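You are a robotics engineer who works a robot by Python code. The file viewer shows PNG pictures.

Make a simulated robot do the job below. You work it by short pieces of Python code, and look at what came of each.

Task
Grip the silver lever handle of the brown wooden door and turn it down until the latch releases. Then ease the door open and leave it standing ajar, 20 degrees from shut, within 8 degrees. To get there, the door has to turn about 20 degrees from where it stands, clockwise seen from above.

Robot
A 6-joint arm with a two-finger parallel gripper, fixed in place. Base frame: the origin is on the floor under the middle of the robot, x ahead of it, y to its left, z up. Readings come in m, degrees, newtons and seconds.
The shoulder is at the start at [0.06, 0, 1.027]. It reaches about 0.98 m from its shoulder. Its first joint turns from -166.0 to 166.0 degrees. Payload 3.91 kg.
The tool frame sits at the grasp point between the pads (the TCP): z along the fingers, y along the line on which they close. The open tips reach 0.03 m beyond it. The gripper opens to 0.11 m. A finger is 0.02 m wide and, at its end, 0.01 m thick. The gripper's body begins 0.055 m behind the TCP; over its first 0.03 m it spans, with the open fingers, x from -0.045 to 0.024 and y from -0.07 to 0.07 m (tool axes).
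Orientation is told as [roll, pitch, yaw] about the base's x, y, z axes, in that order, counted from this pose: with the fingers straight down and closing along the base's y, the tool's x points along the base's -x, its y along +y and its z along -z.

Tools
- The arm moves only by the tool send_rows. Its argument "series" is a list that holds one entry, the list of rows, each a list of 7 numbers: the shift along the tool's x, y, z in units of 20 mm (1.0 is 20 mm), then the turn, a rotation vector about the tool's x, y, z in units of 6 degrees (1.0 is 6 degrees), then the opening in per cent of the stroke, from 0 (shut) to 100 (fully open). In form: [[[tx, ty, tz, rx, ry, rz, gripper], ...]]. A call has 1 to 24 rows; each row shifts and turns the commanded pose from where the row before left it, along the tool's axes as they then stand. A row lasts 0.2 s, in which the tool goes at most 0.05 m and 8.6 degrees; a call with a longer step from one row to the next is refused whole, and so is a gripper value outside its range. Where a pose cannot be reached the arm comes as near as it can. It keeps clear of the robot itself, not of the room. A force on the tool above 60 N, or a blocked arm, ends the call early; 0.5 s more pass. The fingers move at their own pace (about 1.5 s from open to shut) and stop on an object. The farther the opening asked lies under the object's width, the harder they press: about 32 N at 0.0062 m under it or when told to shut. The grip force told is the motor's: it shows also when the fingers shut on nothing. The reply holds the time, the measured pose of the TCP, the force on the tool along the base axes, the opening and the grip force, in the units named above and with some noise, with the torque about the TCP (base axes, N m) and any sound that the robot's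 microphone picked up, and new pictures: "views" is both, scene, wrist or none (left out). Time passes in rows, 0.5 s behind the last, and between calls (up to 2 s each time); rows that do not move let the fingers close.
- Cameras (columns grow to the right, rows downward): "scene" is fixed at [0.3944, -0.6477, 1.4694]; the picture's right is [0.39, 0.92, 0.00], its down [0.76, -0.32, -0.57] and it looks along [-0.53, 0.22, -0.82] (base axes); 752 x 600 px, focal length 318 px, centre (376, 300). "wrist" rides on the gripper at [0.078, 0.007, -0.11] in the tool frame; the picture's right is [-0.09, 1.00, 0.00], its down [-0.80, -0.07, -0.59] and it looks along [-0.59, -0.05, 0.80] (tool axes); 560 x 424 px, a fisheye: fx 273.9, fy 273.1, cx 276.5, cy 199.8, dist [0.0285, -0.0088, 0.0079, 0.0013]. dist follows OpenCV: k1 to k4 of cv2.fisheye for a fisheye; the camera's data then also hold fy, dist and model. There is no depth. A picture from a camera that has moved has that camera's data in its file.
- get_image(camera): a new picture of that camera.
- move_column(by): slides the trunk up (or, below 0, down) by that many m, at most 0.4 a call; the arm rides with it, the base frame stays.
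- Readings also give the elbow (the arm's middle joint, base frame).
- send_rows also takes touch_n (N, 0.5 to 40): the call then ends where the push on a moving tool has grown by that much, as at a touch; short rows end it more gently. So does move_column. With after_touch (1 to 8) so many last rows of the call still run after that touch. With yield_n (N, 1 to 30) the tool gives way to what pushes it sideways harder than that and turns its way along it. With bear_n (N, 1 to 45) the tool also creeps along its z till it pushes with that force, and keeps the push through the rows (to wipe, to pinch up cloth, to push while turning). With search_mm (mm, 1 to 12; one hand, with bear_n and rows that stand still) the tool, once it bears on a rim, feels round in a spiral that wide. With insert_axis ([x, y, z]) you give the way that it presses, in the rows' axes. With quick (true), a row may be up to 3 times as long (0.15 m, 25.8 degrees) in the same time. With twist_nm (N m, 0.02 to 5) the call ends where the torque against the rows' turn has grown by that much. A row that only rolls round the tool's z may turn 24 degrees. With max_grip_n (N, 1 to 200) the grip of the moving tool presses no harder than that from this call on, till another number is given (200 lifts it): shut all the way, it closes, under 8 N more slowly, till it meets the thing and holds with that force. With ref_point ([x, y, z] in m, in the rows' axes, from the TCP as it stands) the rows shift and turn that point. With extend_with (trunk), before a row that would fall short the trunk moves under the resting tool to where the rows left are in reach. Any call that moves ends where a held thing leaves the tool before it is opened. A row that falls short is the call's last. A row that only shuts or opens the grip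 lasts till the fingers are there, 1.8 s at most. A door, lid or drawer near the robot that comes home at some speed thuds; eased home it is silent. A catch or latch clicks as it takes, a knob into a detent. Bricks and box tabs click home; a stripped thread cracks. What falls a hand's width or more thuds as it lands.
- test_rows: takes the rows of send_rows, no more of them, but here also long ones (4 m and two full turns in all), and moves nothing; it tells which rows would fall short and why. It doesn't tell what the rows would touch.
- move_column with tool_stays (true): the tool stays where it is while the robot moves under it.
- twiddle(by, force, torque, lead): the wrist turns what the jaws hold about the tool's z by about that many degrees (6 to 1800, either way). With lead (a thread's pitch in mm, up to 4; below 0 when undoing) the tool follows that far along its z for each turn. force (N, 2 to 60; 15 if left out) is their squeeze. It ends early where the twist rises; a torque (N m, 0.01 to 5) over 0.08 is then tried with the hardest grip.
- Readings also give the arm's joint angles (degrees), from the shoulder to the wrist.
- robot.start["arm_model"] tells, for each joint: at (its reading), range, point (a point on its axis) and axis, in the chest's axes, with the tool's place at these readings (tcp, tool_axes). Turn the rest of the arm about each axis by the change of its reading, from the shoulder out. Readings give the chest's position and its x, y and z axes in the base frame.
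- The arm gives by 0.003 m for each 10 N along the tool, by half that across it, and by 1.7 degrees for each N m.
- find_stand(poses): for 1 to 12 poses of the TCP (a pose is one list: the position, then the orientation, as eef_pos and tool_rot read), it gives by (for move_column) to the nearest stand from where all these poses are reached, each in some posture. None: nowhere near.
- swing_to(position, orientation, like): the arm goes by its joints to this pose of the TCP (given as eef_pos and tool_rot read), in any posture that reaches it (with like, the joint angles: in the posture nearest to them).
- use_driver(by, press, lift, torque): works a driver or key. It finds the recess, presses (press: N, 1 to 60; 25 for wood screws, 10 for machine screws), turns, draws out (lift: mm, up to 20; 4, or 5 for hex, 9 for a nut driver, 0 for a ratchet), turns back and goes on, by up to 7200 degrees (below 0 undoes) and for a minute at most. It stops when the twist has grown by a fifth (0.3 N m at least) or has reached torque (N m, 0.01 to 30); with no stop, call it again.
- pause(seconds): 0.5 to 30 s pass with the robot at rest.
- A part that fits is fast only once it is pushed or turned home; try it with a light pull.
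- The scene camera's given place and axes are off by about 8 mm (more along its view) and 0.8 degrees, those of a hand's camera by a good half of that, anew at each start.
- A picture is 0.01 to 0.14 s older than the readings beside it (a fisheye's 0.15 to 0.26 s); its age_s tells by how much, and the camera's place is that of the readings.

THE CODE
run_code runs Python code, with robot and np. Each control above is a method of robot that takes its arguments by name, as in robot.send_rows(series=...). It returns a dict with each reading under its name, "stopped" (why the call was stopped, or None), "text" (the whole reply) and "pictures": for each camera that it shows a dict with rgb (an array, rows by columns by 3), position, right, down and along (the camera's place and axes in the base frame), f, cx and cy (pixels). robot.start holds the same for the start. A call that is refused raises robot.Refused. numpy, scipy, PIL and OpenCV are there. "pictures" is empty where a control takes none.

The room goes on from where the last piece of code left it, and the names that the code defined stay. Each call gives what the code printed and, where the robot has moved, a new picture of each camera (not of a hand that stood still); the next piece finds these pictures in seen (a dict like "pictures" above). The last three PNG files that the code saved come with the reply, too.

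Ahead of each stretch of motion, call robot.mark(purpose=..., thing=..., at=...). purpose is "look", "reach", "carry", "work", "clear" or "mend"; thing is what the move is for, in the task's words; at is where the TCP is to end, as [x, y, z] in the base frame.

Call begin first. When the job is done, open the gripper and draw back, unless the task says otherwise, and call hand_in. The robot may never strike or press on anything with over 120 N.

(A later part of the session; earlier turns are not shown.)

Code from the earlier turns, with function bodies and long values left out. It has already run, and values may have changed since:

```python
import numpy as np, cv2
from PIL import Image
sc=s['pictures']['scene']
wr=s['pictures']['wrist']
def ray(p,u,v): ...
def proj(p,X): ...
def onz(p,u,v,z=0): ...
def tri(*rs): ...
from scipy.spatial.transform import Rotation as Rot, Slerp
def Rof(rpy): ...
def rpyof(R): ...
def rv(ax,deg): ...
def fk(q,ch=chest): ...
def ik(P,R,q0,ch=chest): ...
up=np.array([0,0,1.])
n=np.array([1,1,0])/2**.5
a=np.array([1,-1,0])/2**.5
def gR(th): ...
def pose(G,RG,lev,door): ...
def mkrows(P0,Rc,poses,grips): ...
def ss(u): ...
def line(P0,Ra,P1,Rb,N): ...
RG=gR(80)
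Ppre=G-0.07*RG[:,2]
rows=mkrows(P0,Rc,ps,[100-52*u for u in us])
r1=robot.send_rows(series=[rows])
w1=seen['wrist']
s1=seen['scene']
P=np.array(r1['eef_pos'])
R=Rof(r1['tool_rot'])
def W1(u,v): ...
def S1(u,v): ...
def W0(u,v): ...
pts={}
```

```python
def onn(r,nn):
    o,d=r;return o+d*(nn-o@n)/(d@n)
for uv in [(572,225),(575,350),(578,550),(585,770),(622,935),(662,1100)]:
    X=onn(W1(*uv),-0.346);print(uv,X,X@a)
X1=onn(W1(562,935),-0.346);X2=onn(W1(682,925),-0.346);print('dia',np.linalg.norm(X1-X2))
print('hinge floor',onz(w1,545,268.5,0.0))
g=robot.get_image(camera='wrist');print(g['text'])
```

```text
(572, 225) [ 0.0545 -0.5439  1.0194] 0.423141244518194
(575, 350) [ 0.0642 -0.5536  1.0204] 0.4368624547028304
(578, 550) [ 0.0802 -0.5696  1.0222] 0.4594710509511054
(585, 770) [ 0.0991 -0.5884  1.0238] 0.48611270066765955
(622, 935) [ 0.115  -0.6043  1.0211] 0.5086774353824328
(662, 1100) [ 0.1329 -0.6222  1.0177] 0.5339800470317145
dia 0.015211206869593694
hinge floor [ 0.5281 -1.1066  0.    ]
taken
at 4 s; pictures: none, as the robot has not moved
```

```python
S=a*0.4235+n*(-0.346)+up*1.0198
H=np.array([0.515,-1.075,0])
axl=np.cross(a,-up)
RG=rv(axl,7.3)@gR(80)
G=a*0.508+n*(-0.346)+up*1.0210-0.002*RG[:,2]
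P0=np.array(r1['eef_pos']);Rc=Rof(r1['tool_rot'])
ps,us=line(P0,Rc,G,RG,9)
rows=mkrows(P0,Rc,ps,[48-16*u for u in us])
robot.mark(purpose="reach",thing="silver lever handle",at=[float(v) for v in G])
r2=robot.send_rows(series=[rows]);print(r2['text']);print(G,rpyof(RG))
err=G-np.array(r2['eef_pos'])
if r2['stopped'] is None and np.linalg.norm(r2['wrist_force'])<3 and np.linalg.norm(err)<0.004:
    r3=robot.send_rows(series=[[[0,0,0,0,0,0,0]]]);print(r3['text'])
```

```text
clock: 6.2
eef_pos: [0.1152, -0.6051, 1.0221]
tool_rot: [-80.1, 7.0, -45.1]
wrist_force: [0.6, -0.8, 0.2]
torque: [0.05, 0.03, 0.0]
gripper_width: 0.036
finger_force: 0.1
joint angles: [66.6, 34.7, 0.0, 109.3, -100.8, 70.3, 47.0]
elbow: [0.1649, -0.239, 1.3359]
joints allow a turn about the tool's z of: [120.0, -220.0]
trunk travel left (down, up): [-0.452, 0.158]
chest position: [0.0002, 0.0004, 1.0272]
chest axes: [[1.0, 0.0004, 0.0], [-0.0004, 1.0, 0.0001], [0.0, -0.0001, 1.0]]
[ 0.116  -0.6025  1.0213] [-80.    7.3 -45. ]
clock: 7.6
eef_pos: [0.1154, -0.6046, 1.0202]
tool_rot: [-80.1, 7.1, -45.1]
wrist_force: [-0.3, 3.0, -8.4]
mean force: [0.12, 0.91, -1.31]
torque: [-0.08, 0.0, 0.02]
gripper_width: 0.0158
finger_force: 32.0
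joint angles: [66.6, 34.8, 0.0, 109.4, -100.8, 70.3, 47.1]
elbow: [0.1649, -0.239, 1.3359]
joints allow a turn about the tool's z of: [120.0, -210.0]
trunk travel left (down, up): [-0.452, 0.158]
chest position: [-0.0001, -0.0003, 1.0257]
chest axes: [[1.0, 0.0004, -0.0002], [-0.0004, 1.0, 0.0007], [0.0002, -0.0007, 1.0]]
at 8 s; pictures: scene, wrist
```

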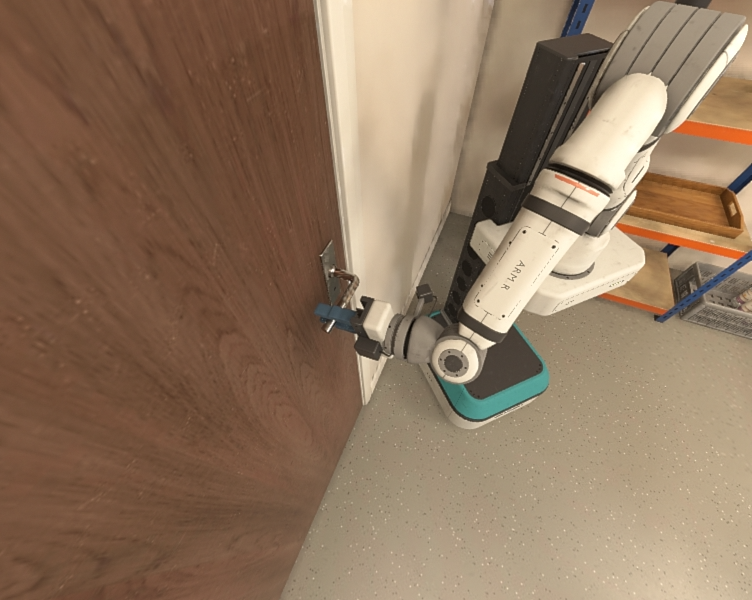

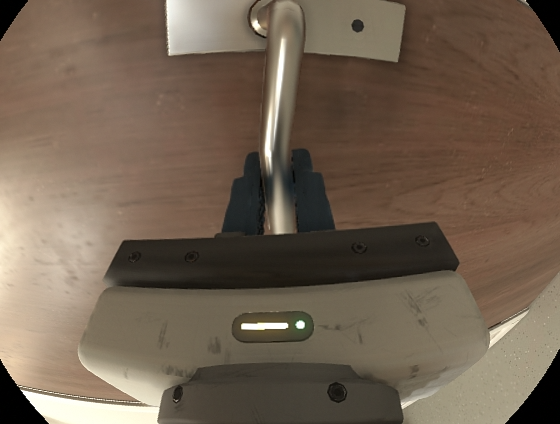

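```python
w2=seen['wrist'];s2=seen['scene']
Image.fromarray(w2['rgb'][0:100,150:420]).resize((1350,500),Image.BICUBIC).save('w2.png')
def W2(u,v): return ray(w2,u+1.1,v-.3)
for name,rs in dict(key=[W1(888,201),S1(279,468),W2(357.5,25.5)],c2=[W1(110,430),S1(168,208),W2(167.5,55)],c3=[W1(1098,328),S1(255,612),W2(398.5,62)]).items():
    X,e=tri(*rs);print(name,X,'a %.4f n %.4f'%(X@a,X@n),np.round(e,4))
    X,e=tri(rs[0],rs[2]);print('  w',X,'a %.4f n %.4f'%(X@a,X@n),np.round(e,4))
print((proj(w2,S)-[150,0])*5,(proj(w2,pts['rose'])-[150,0])*5)
```

```text
key [ 0.0205 -0.5801  0.9668] a 0.4247 n -0.3957 [0.0004 0.0017 0.0016]
  w [ 0.0168 -0.5848  0.9637] a 0.4254 n -0.4016 [0.0007 0.0007]
c2 [ 0.0313 -0.5961  1.0765] a 0.4437 n -0.3994 [0.0008 0.0031 0.0024]
  w [ 0.0216 -0.6099  1.0782] a 0.4466 n -0.4160 [0.0001 0.0001]
c3 [ 0.0342 -0.5947  0.9334] a 0.4447 n -0.3963 [0.0005 0.     0.0005]
  w [ 0.0343 -0.5945  0.9335] a 0.4446 n -0.3961 [0.0005 0.0005]
[683.3923  24.8591] [584.2421  62.3631]
at 8 s; pictures: w2.png
```

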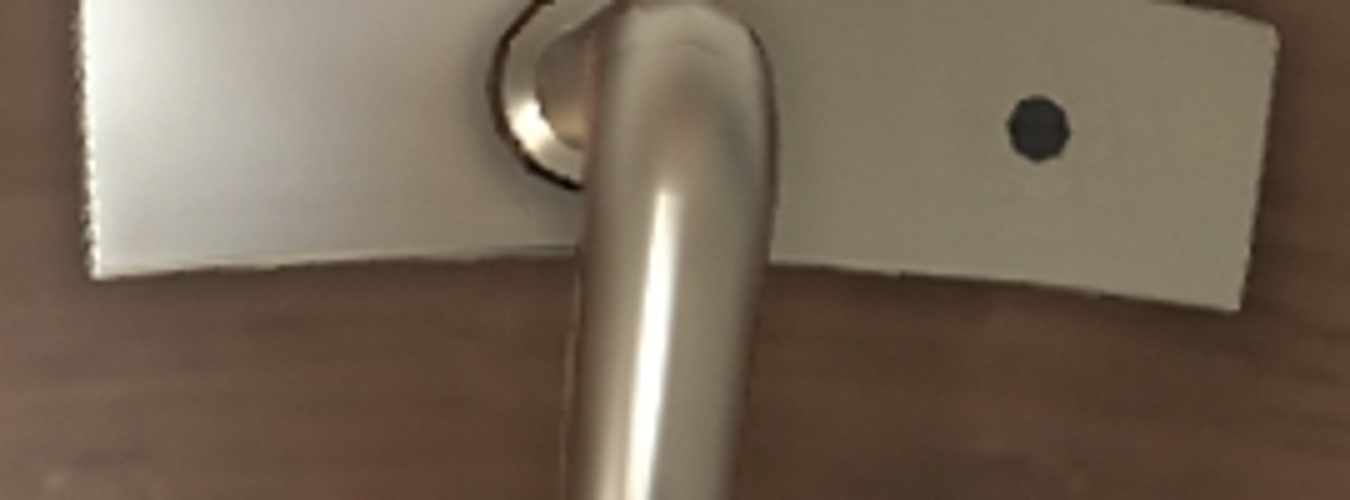

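```python
S=a*0.4245+n*(-0.346)+up*1.0195
Gg=np.array([0.1153,-0.6048,1.0203]);Rg=Rof([-80.1,7.05,-45.1])
Pc=Gg+up*0.0012;Rc=Rg
angs=[1,3,6,9,12,15,18,21,24,26.3,28]
ps=[pose(Gg,Rg,l,0) for l in angs]
rows=mkrows(Pc,Rc,ps,0)
robot.mark(purpose="work",thing="silver lever handle",at=[float(v) for v in pose(Gg,Rg,40,0)[0]])
r4=robot.send_rows(series=[rows],touch_n=38);print(r4['text']);print(ps[-1][0],rpyof(ps[-1][1]))
def rep(r):
    P=np.array(r['eef_pos']);F=np.array(r['wrist_force']);d=P-S
    l=np.degrees(np.arctan2(-d[2],d@a)+np.arctan2((Gg-S)[2],(Gg-S)@a))
    er=rv(axl,l)@a;et=rv(axl,l)@(-up)
    print('lever %.1f rad %.4f n %.4f  Frad %.1f Ftan %.1f Fn %.1f Tq %.2f'%(l,np.hypot(d[2],d@a),d@n,F@er,F@et,F@n,np.array(r['torque'])@axl));return l
rep(r4)
```

```text
clock: 10.2
eef_pos: [0.1086, -0.5988, 0.9838]
tool_rot: [-80.6, 34.2, -45.4]
wrist_force: [3.1, 1.3, -1.7]
torque: [-0.59, -0.46, 0.0]
gripper_width: 0.0157
finger_force: 32.0
joint angles: [66.3, 40.4, 0.0, 108.2, -99.2, 75.3, 24.3]
elbow: [0.1774, -0.2638, 1.3085]
joints allow a turn about the tool's z of: [150.0, -190.0]
trunk travel left (down, up): [-0.452, 0.158]
chest position: [0.0001, -0.0, 1.0259]
chest axes: [[1.0, 0.0003, -0.0004], [-0.0003, 1.0, 0.0004], [0.0004, -0.0004, 1.0]]
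[ 0.1086 -0.5981  0.9804] [-80.1573  35.05   -45.1212]
lever 25.8 rad 0.0837 n -0.0006  Frad 1.9 Ftan 1.0 Fn 3.1 Tq -0.74
at 10 s; pictures: scene, wrist
```

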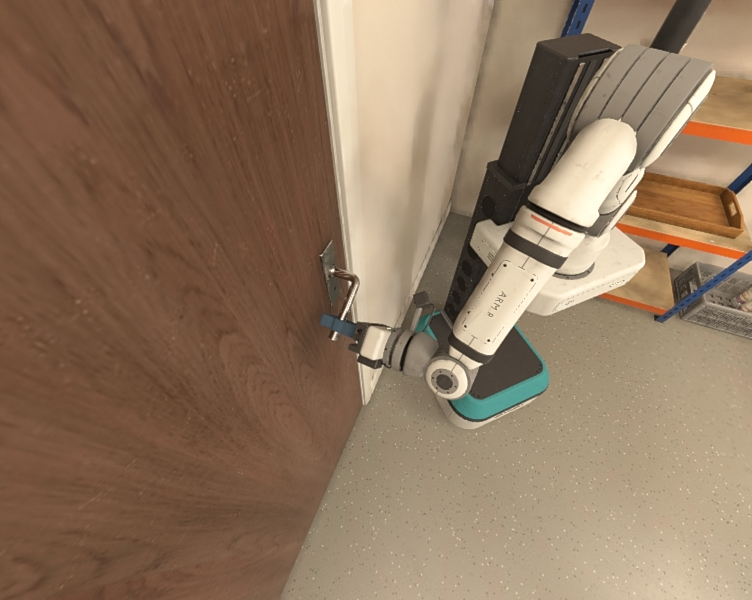

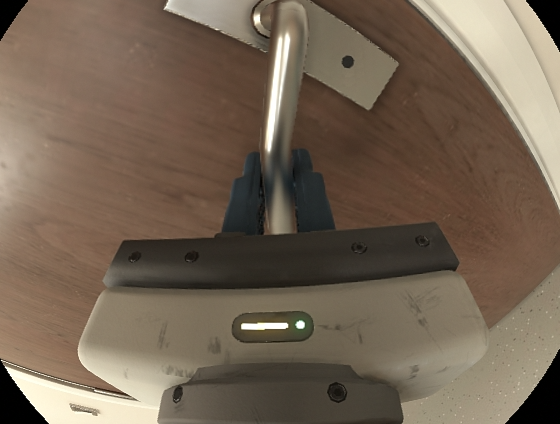

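```python
Pc,Rc=pose(Gg,Rg,28,0)
angs=[28+1.4*i for i in range(1,23)]
ps=[]
for i,l in enumerate(angs):
    P,_=pose(Gg,Rg,l+min(1,(i+1)/4)*1.2,0);_,R=pose(Gg,Rg,l,0);ps.append((P,R))
rows=mkrows(Pc,Rc,ps,0)
r5=robot.send_rows(series=[rows],touch_n=12);print(r5['text']);rep(r5)
```

```text
clock: 13.4
eef_pos: [0.1014, -0.591, 0.9641]
tool_rot: [-80.8, 49.3, -45.4]
wrist_force: [3.0, -3.2, 0.1]
torque: [-0.39, -0.31, -0.02]
gripper_width: 0.0163
finger_force: 32.2
joint angles: [66.5, 42.8, 0.0, 109.1, -99.7, 78.2, 12.5]
elbow: [0.1801, -0.2761, 1.2956]
joints allow a turn about the tool's z of: [160.0, -180.0]
trunk travel left (down, up): [-0.452, 0.158]
chest position: [-0.0001, -0.0001, 1.0259]
chest axes: [[1.0, 0.0002, -0.0003], [-0.0002, 1.0, 0.0005], [0.0003, -0.0005, 1.0]]
stopped in row 13: the force on the tool changed by as much as was asked; the commanded pose now lies on the row's line, as far along as the tool got
lever 40.9 rad 0.0855 n -0.0002  Frad 3.2 Ftan -2.9 Fn -0.1 Tq -0.49
at 13 s; pictures: scene, wrist
```

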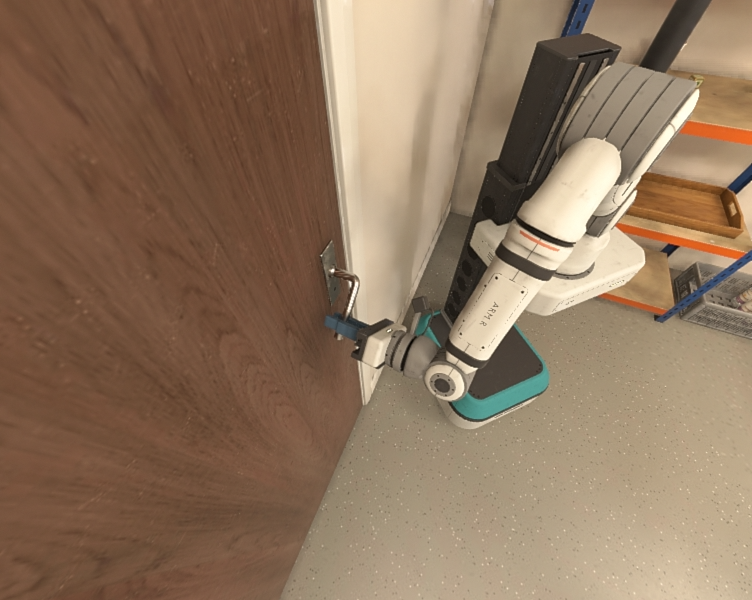

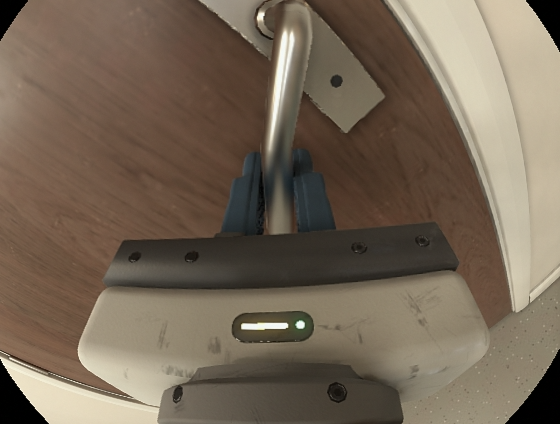

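```python
P5=np.array(r5['eef_pos']);R5=Rof(r5['tool_rot'])
def swing(P,R,d):
    Rd=rv(up,-d);return H+Rd@(P-H),Rd@R
ds=[0.15,0.45,0.85,1.25,1.65,2.05,2.45,2.85,3.25,3.65,4.05,4.45,4.8,5.0]
ps=[swing(P5,R5,d) for d in ds]
rows=mkrows(P5,R5,ps,0)
robot.mark(purpose="work",thing="brown wooden door",at=[float(v) for v in pose(Gg,Rg,0,20)[0]])
r6=robot.send_rows(series=[rows],touch_n=25);print(r6['text']);print(ps[-1][0],rpyof(ps[-1][1]))
```

```text
clock: 16.6
eef_pos: [0.1444, -0.5561, 0.9646]
tool_rot: [-81.3, 49.0, -50.8]
wrist_force: [1.0, -2.0, 0.6]
torque: [-0.55, -0.31, -0.03]
gripper_width: 0.016
finger_force: 32.3
joint angles: [60.1, 43.4, 0.0, 107.7, -89.6, 83.7, 11.8]
elbow: [0.2113, -0.2615, 1.2924]
joints allow a turn about the tool's z of: [160.0, -180.0]
trunk travel left (down, up): [-0.452, 0.158]
chest position: [-0.0, 0.0002, 1.0259]
chest axes: [[1.0, 0.0002, -0.0003], [-0.0002, 1.0, 0.0002], [0.0003, -0.0002, 1.0]]
[ 0.1452 -0.5568  0.9641] [-80.8  49.3 -50.4]
at 17 s; pictures: scene, wrist
```

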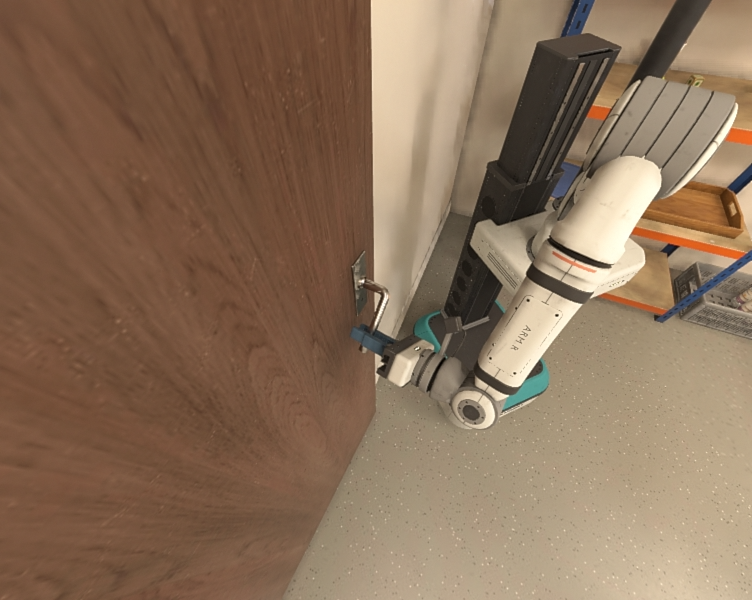

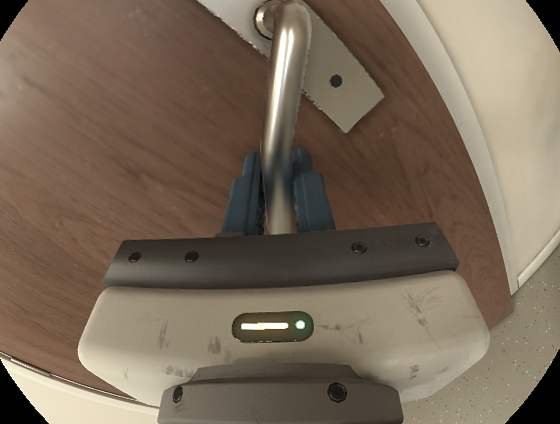

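```python
Pc,Rc=swing(P5,R5,5.0)
Pm,Rm=pose(Gg,Rg,41,0);dP=P5-Pm;dR=Rot.from_matrix(Rm.T@R5).as_rotvec()
ps=[]
for i in range(1,25):
    d=5+15*ss(i/24);u=ss(np.clip((i-3)/19,0,1));l=41*(1-u)+0.3*u
    P,R=pose(Gg,Rg,l,0);P=P+dP*(1-u);R=R@Rot.from_rotvec(dR*(1-u)).as_matrix()
    ps.append(swing(P,R,d))
rows=mkrows(Pc,Rc,ps,0)
t=robot.test_rows(series=[rows]);print(t['text'])
if 'every row is in reach' in t['text']:
    robot.mark(purpose="work",thing="brown wooden door",at=[float(v) for v in ps[-1][0]])
    r7=robot.send_rows(series=[rows]);print(r7['text']);print(ps[-1][0],rpyof(ps[-1][1]))
```

```text
every row is in reach
clock: 21.7
eef_pos: [0.2987, -0.4956, 1.0206]
tool_rot: [-80.2, 7.7, -65.4]
wrist_force: [-2.1, 4.6, 0.4]
torque: [-0.14, -0.07, -0.28]
gripper_width: 0.0157
finger_force: 32.0
joint angles: [44.4, 43.9, 0.0, 90.9, -67.1, 98.4, 40.6]
elbow: [0.2761, -0.212, 1.2894]
joints allow a turn about the tool's z of: [130.0, -210.0]
trunk travel left (down, up): [-0.452, 0.158]
chest position: [0.0002, 0.0003, 1.0266]
chest axes: [[1.0, 0.0001, 0.0], [-0.0001, 1.0, -0.0002], [0.0, 0.0002, 1.0]]
[ 0.3002 -0.4965  1.0199] [-80.1005   7.35   -65.1001]
at 22 s; pictures: scene, wrist
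```

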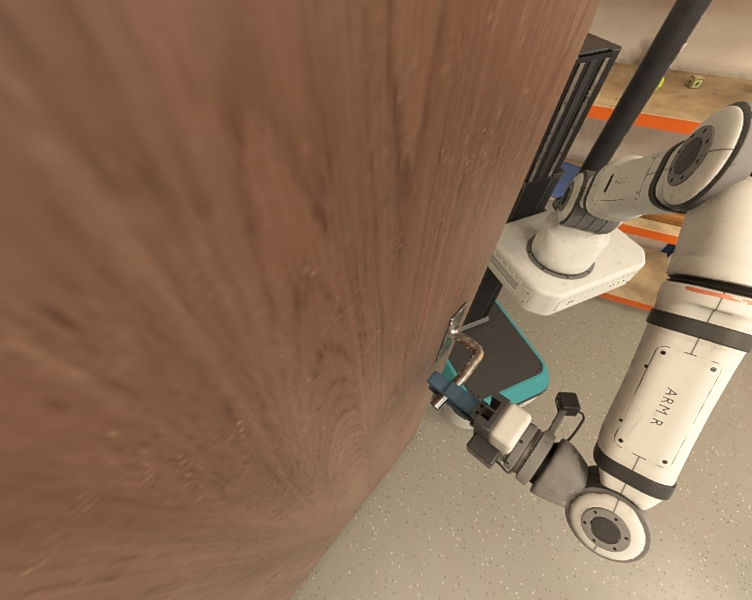

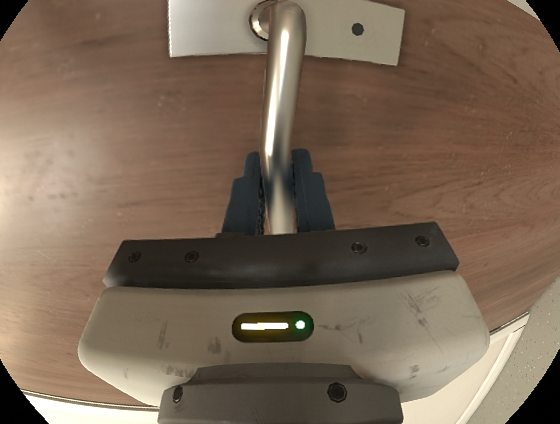

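```python
s7=seen['scene']
def edge(p,rowsv,u0,u1):
    im=p['rgb'].astype(float);out=[]
    for v in rowsv:
        row=im[v-1:v+2,u0:u1].mean(0);q=(row[:,0]-row[:,1])/(row[:,0]+1)
        k=np.where(q>0.17)[0]
        out.append(onz(p,u0+k.max()+.5,v,0.008))
    out=np.array(out);c=out.mean(0);d=np.linalg.svd(out-c)[2][0];d=d*np.sign(d[0])
    return np.degrees(np.arctan2(d[1],d[0])),np.abs(np.cross(out-c,d)[:,2]).max()
e0=edge(sc,range(430,596,5),250,375);e1=edge(s7,range(450,596,5),270,430);print(e0,e1,e0[0]-e1[0])
if abs(e0[0]-e1[0]-20)<4:
    P7=np.array(r7['eef_pos']);R7=Rof(r7['tool_rot']);Pb=P7-0.10*R7[:,2]
    ps,us=line(P7,R7,Pb,R7,9)
    rows=[[0,0,0,0,0,0,45]]+mkrows(P7,R7,ps,[45+25*u for u in us])
    t=robot.test_rows(series=[rows]);print(t['text'])
    if 'every row is in reach' in t['text']:
        robot.mark(purpose="clear",thing="silver lever handle",at=[float(v) for v in Pb])
        r8=robot.send_rows(series=[rows]);print(r8['text'])
```

```text
(np.float64(-45.294049399017965), np.float64(0.0023513876645690195)) (np.float64(-64.7399019003599), np.float64(0.002122741834253053)) 19.445852501341932
every row is in reach
clock: 25.7
eef_pos: [0.3904, -0.4563, 1.0336]
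tool_rot: [-80.3, 8.0, -65.0]
wrist_force: [-0.4, 0.4, 0.7]
torque: [0.0, 0.01, 0.01]
gripper_width: 0.0766
finger_force: 0.1
joint angles: [36.1, 47.9, 0.0, 80.0, -62.8, 106.9, 36.6]
elbow: [0.3208, -0.1894, 1.2698]
joints allow a turn about the tool's z of: [130.0, -200.0]
trunk travel left (down, up): [-0.452, 0.158]
chest position: [0.0005, -0.0, 1.0266]
chest axes: [[1.0, 0.0, -0.0003], [0.0, 1.0, 0.0001], [0.0003, -0.0001, 1.0]]
at 26 s; pictures: scene, wrist
```

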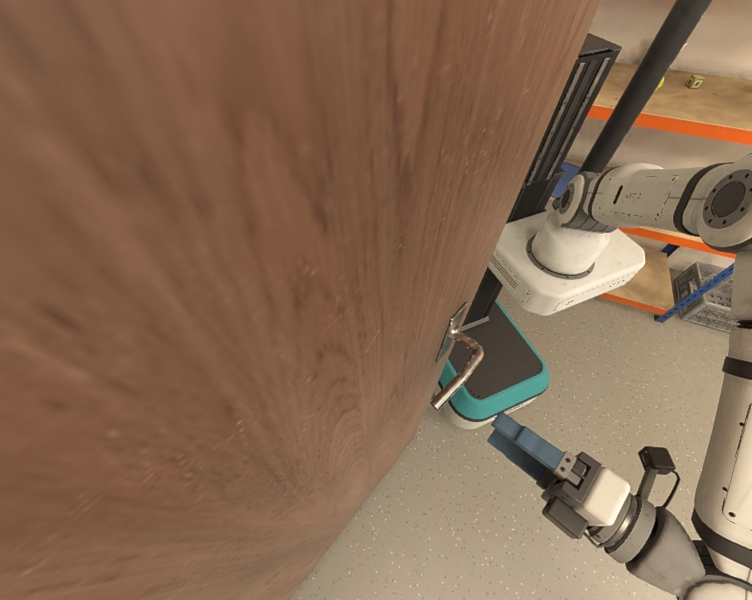

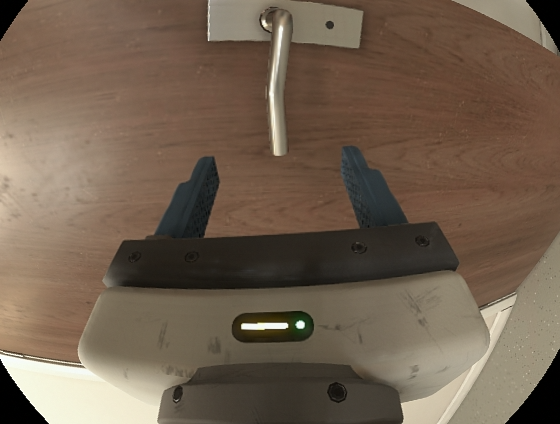

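```python
print(e0[0]-edge(seen['scene'],range(450,596,5),270,430)[0])
g=robot.get_image(camera='scene');print(e0[0]-edge(g['pictures']['scene'],range(450,596,5),270,430)[0])
```

```text
19.41019397667661
19.36556680936522
at 26 s; pictures: none, as the robot has not moved
```

Request:
hand_in()

```text
Handed in.
```

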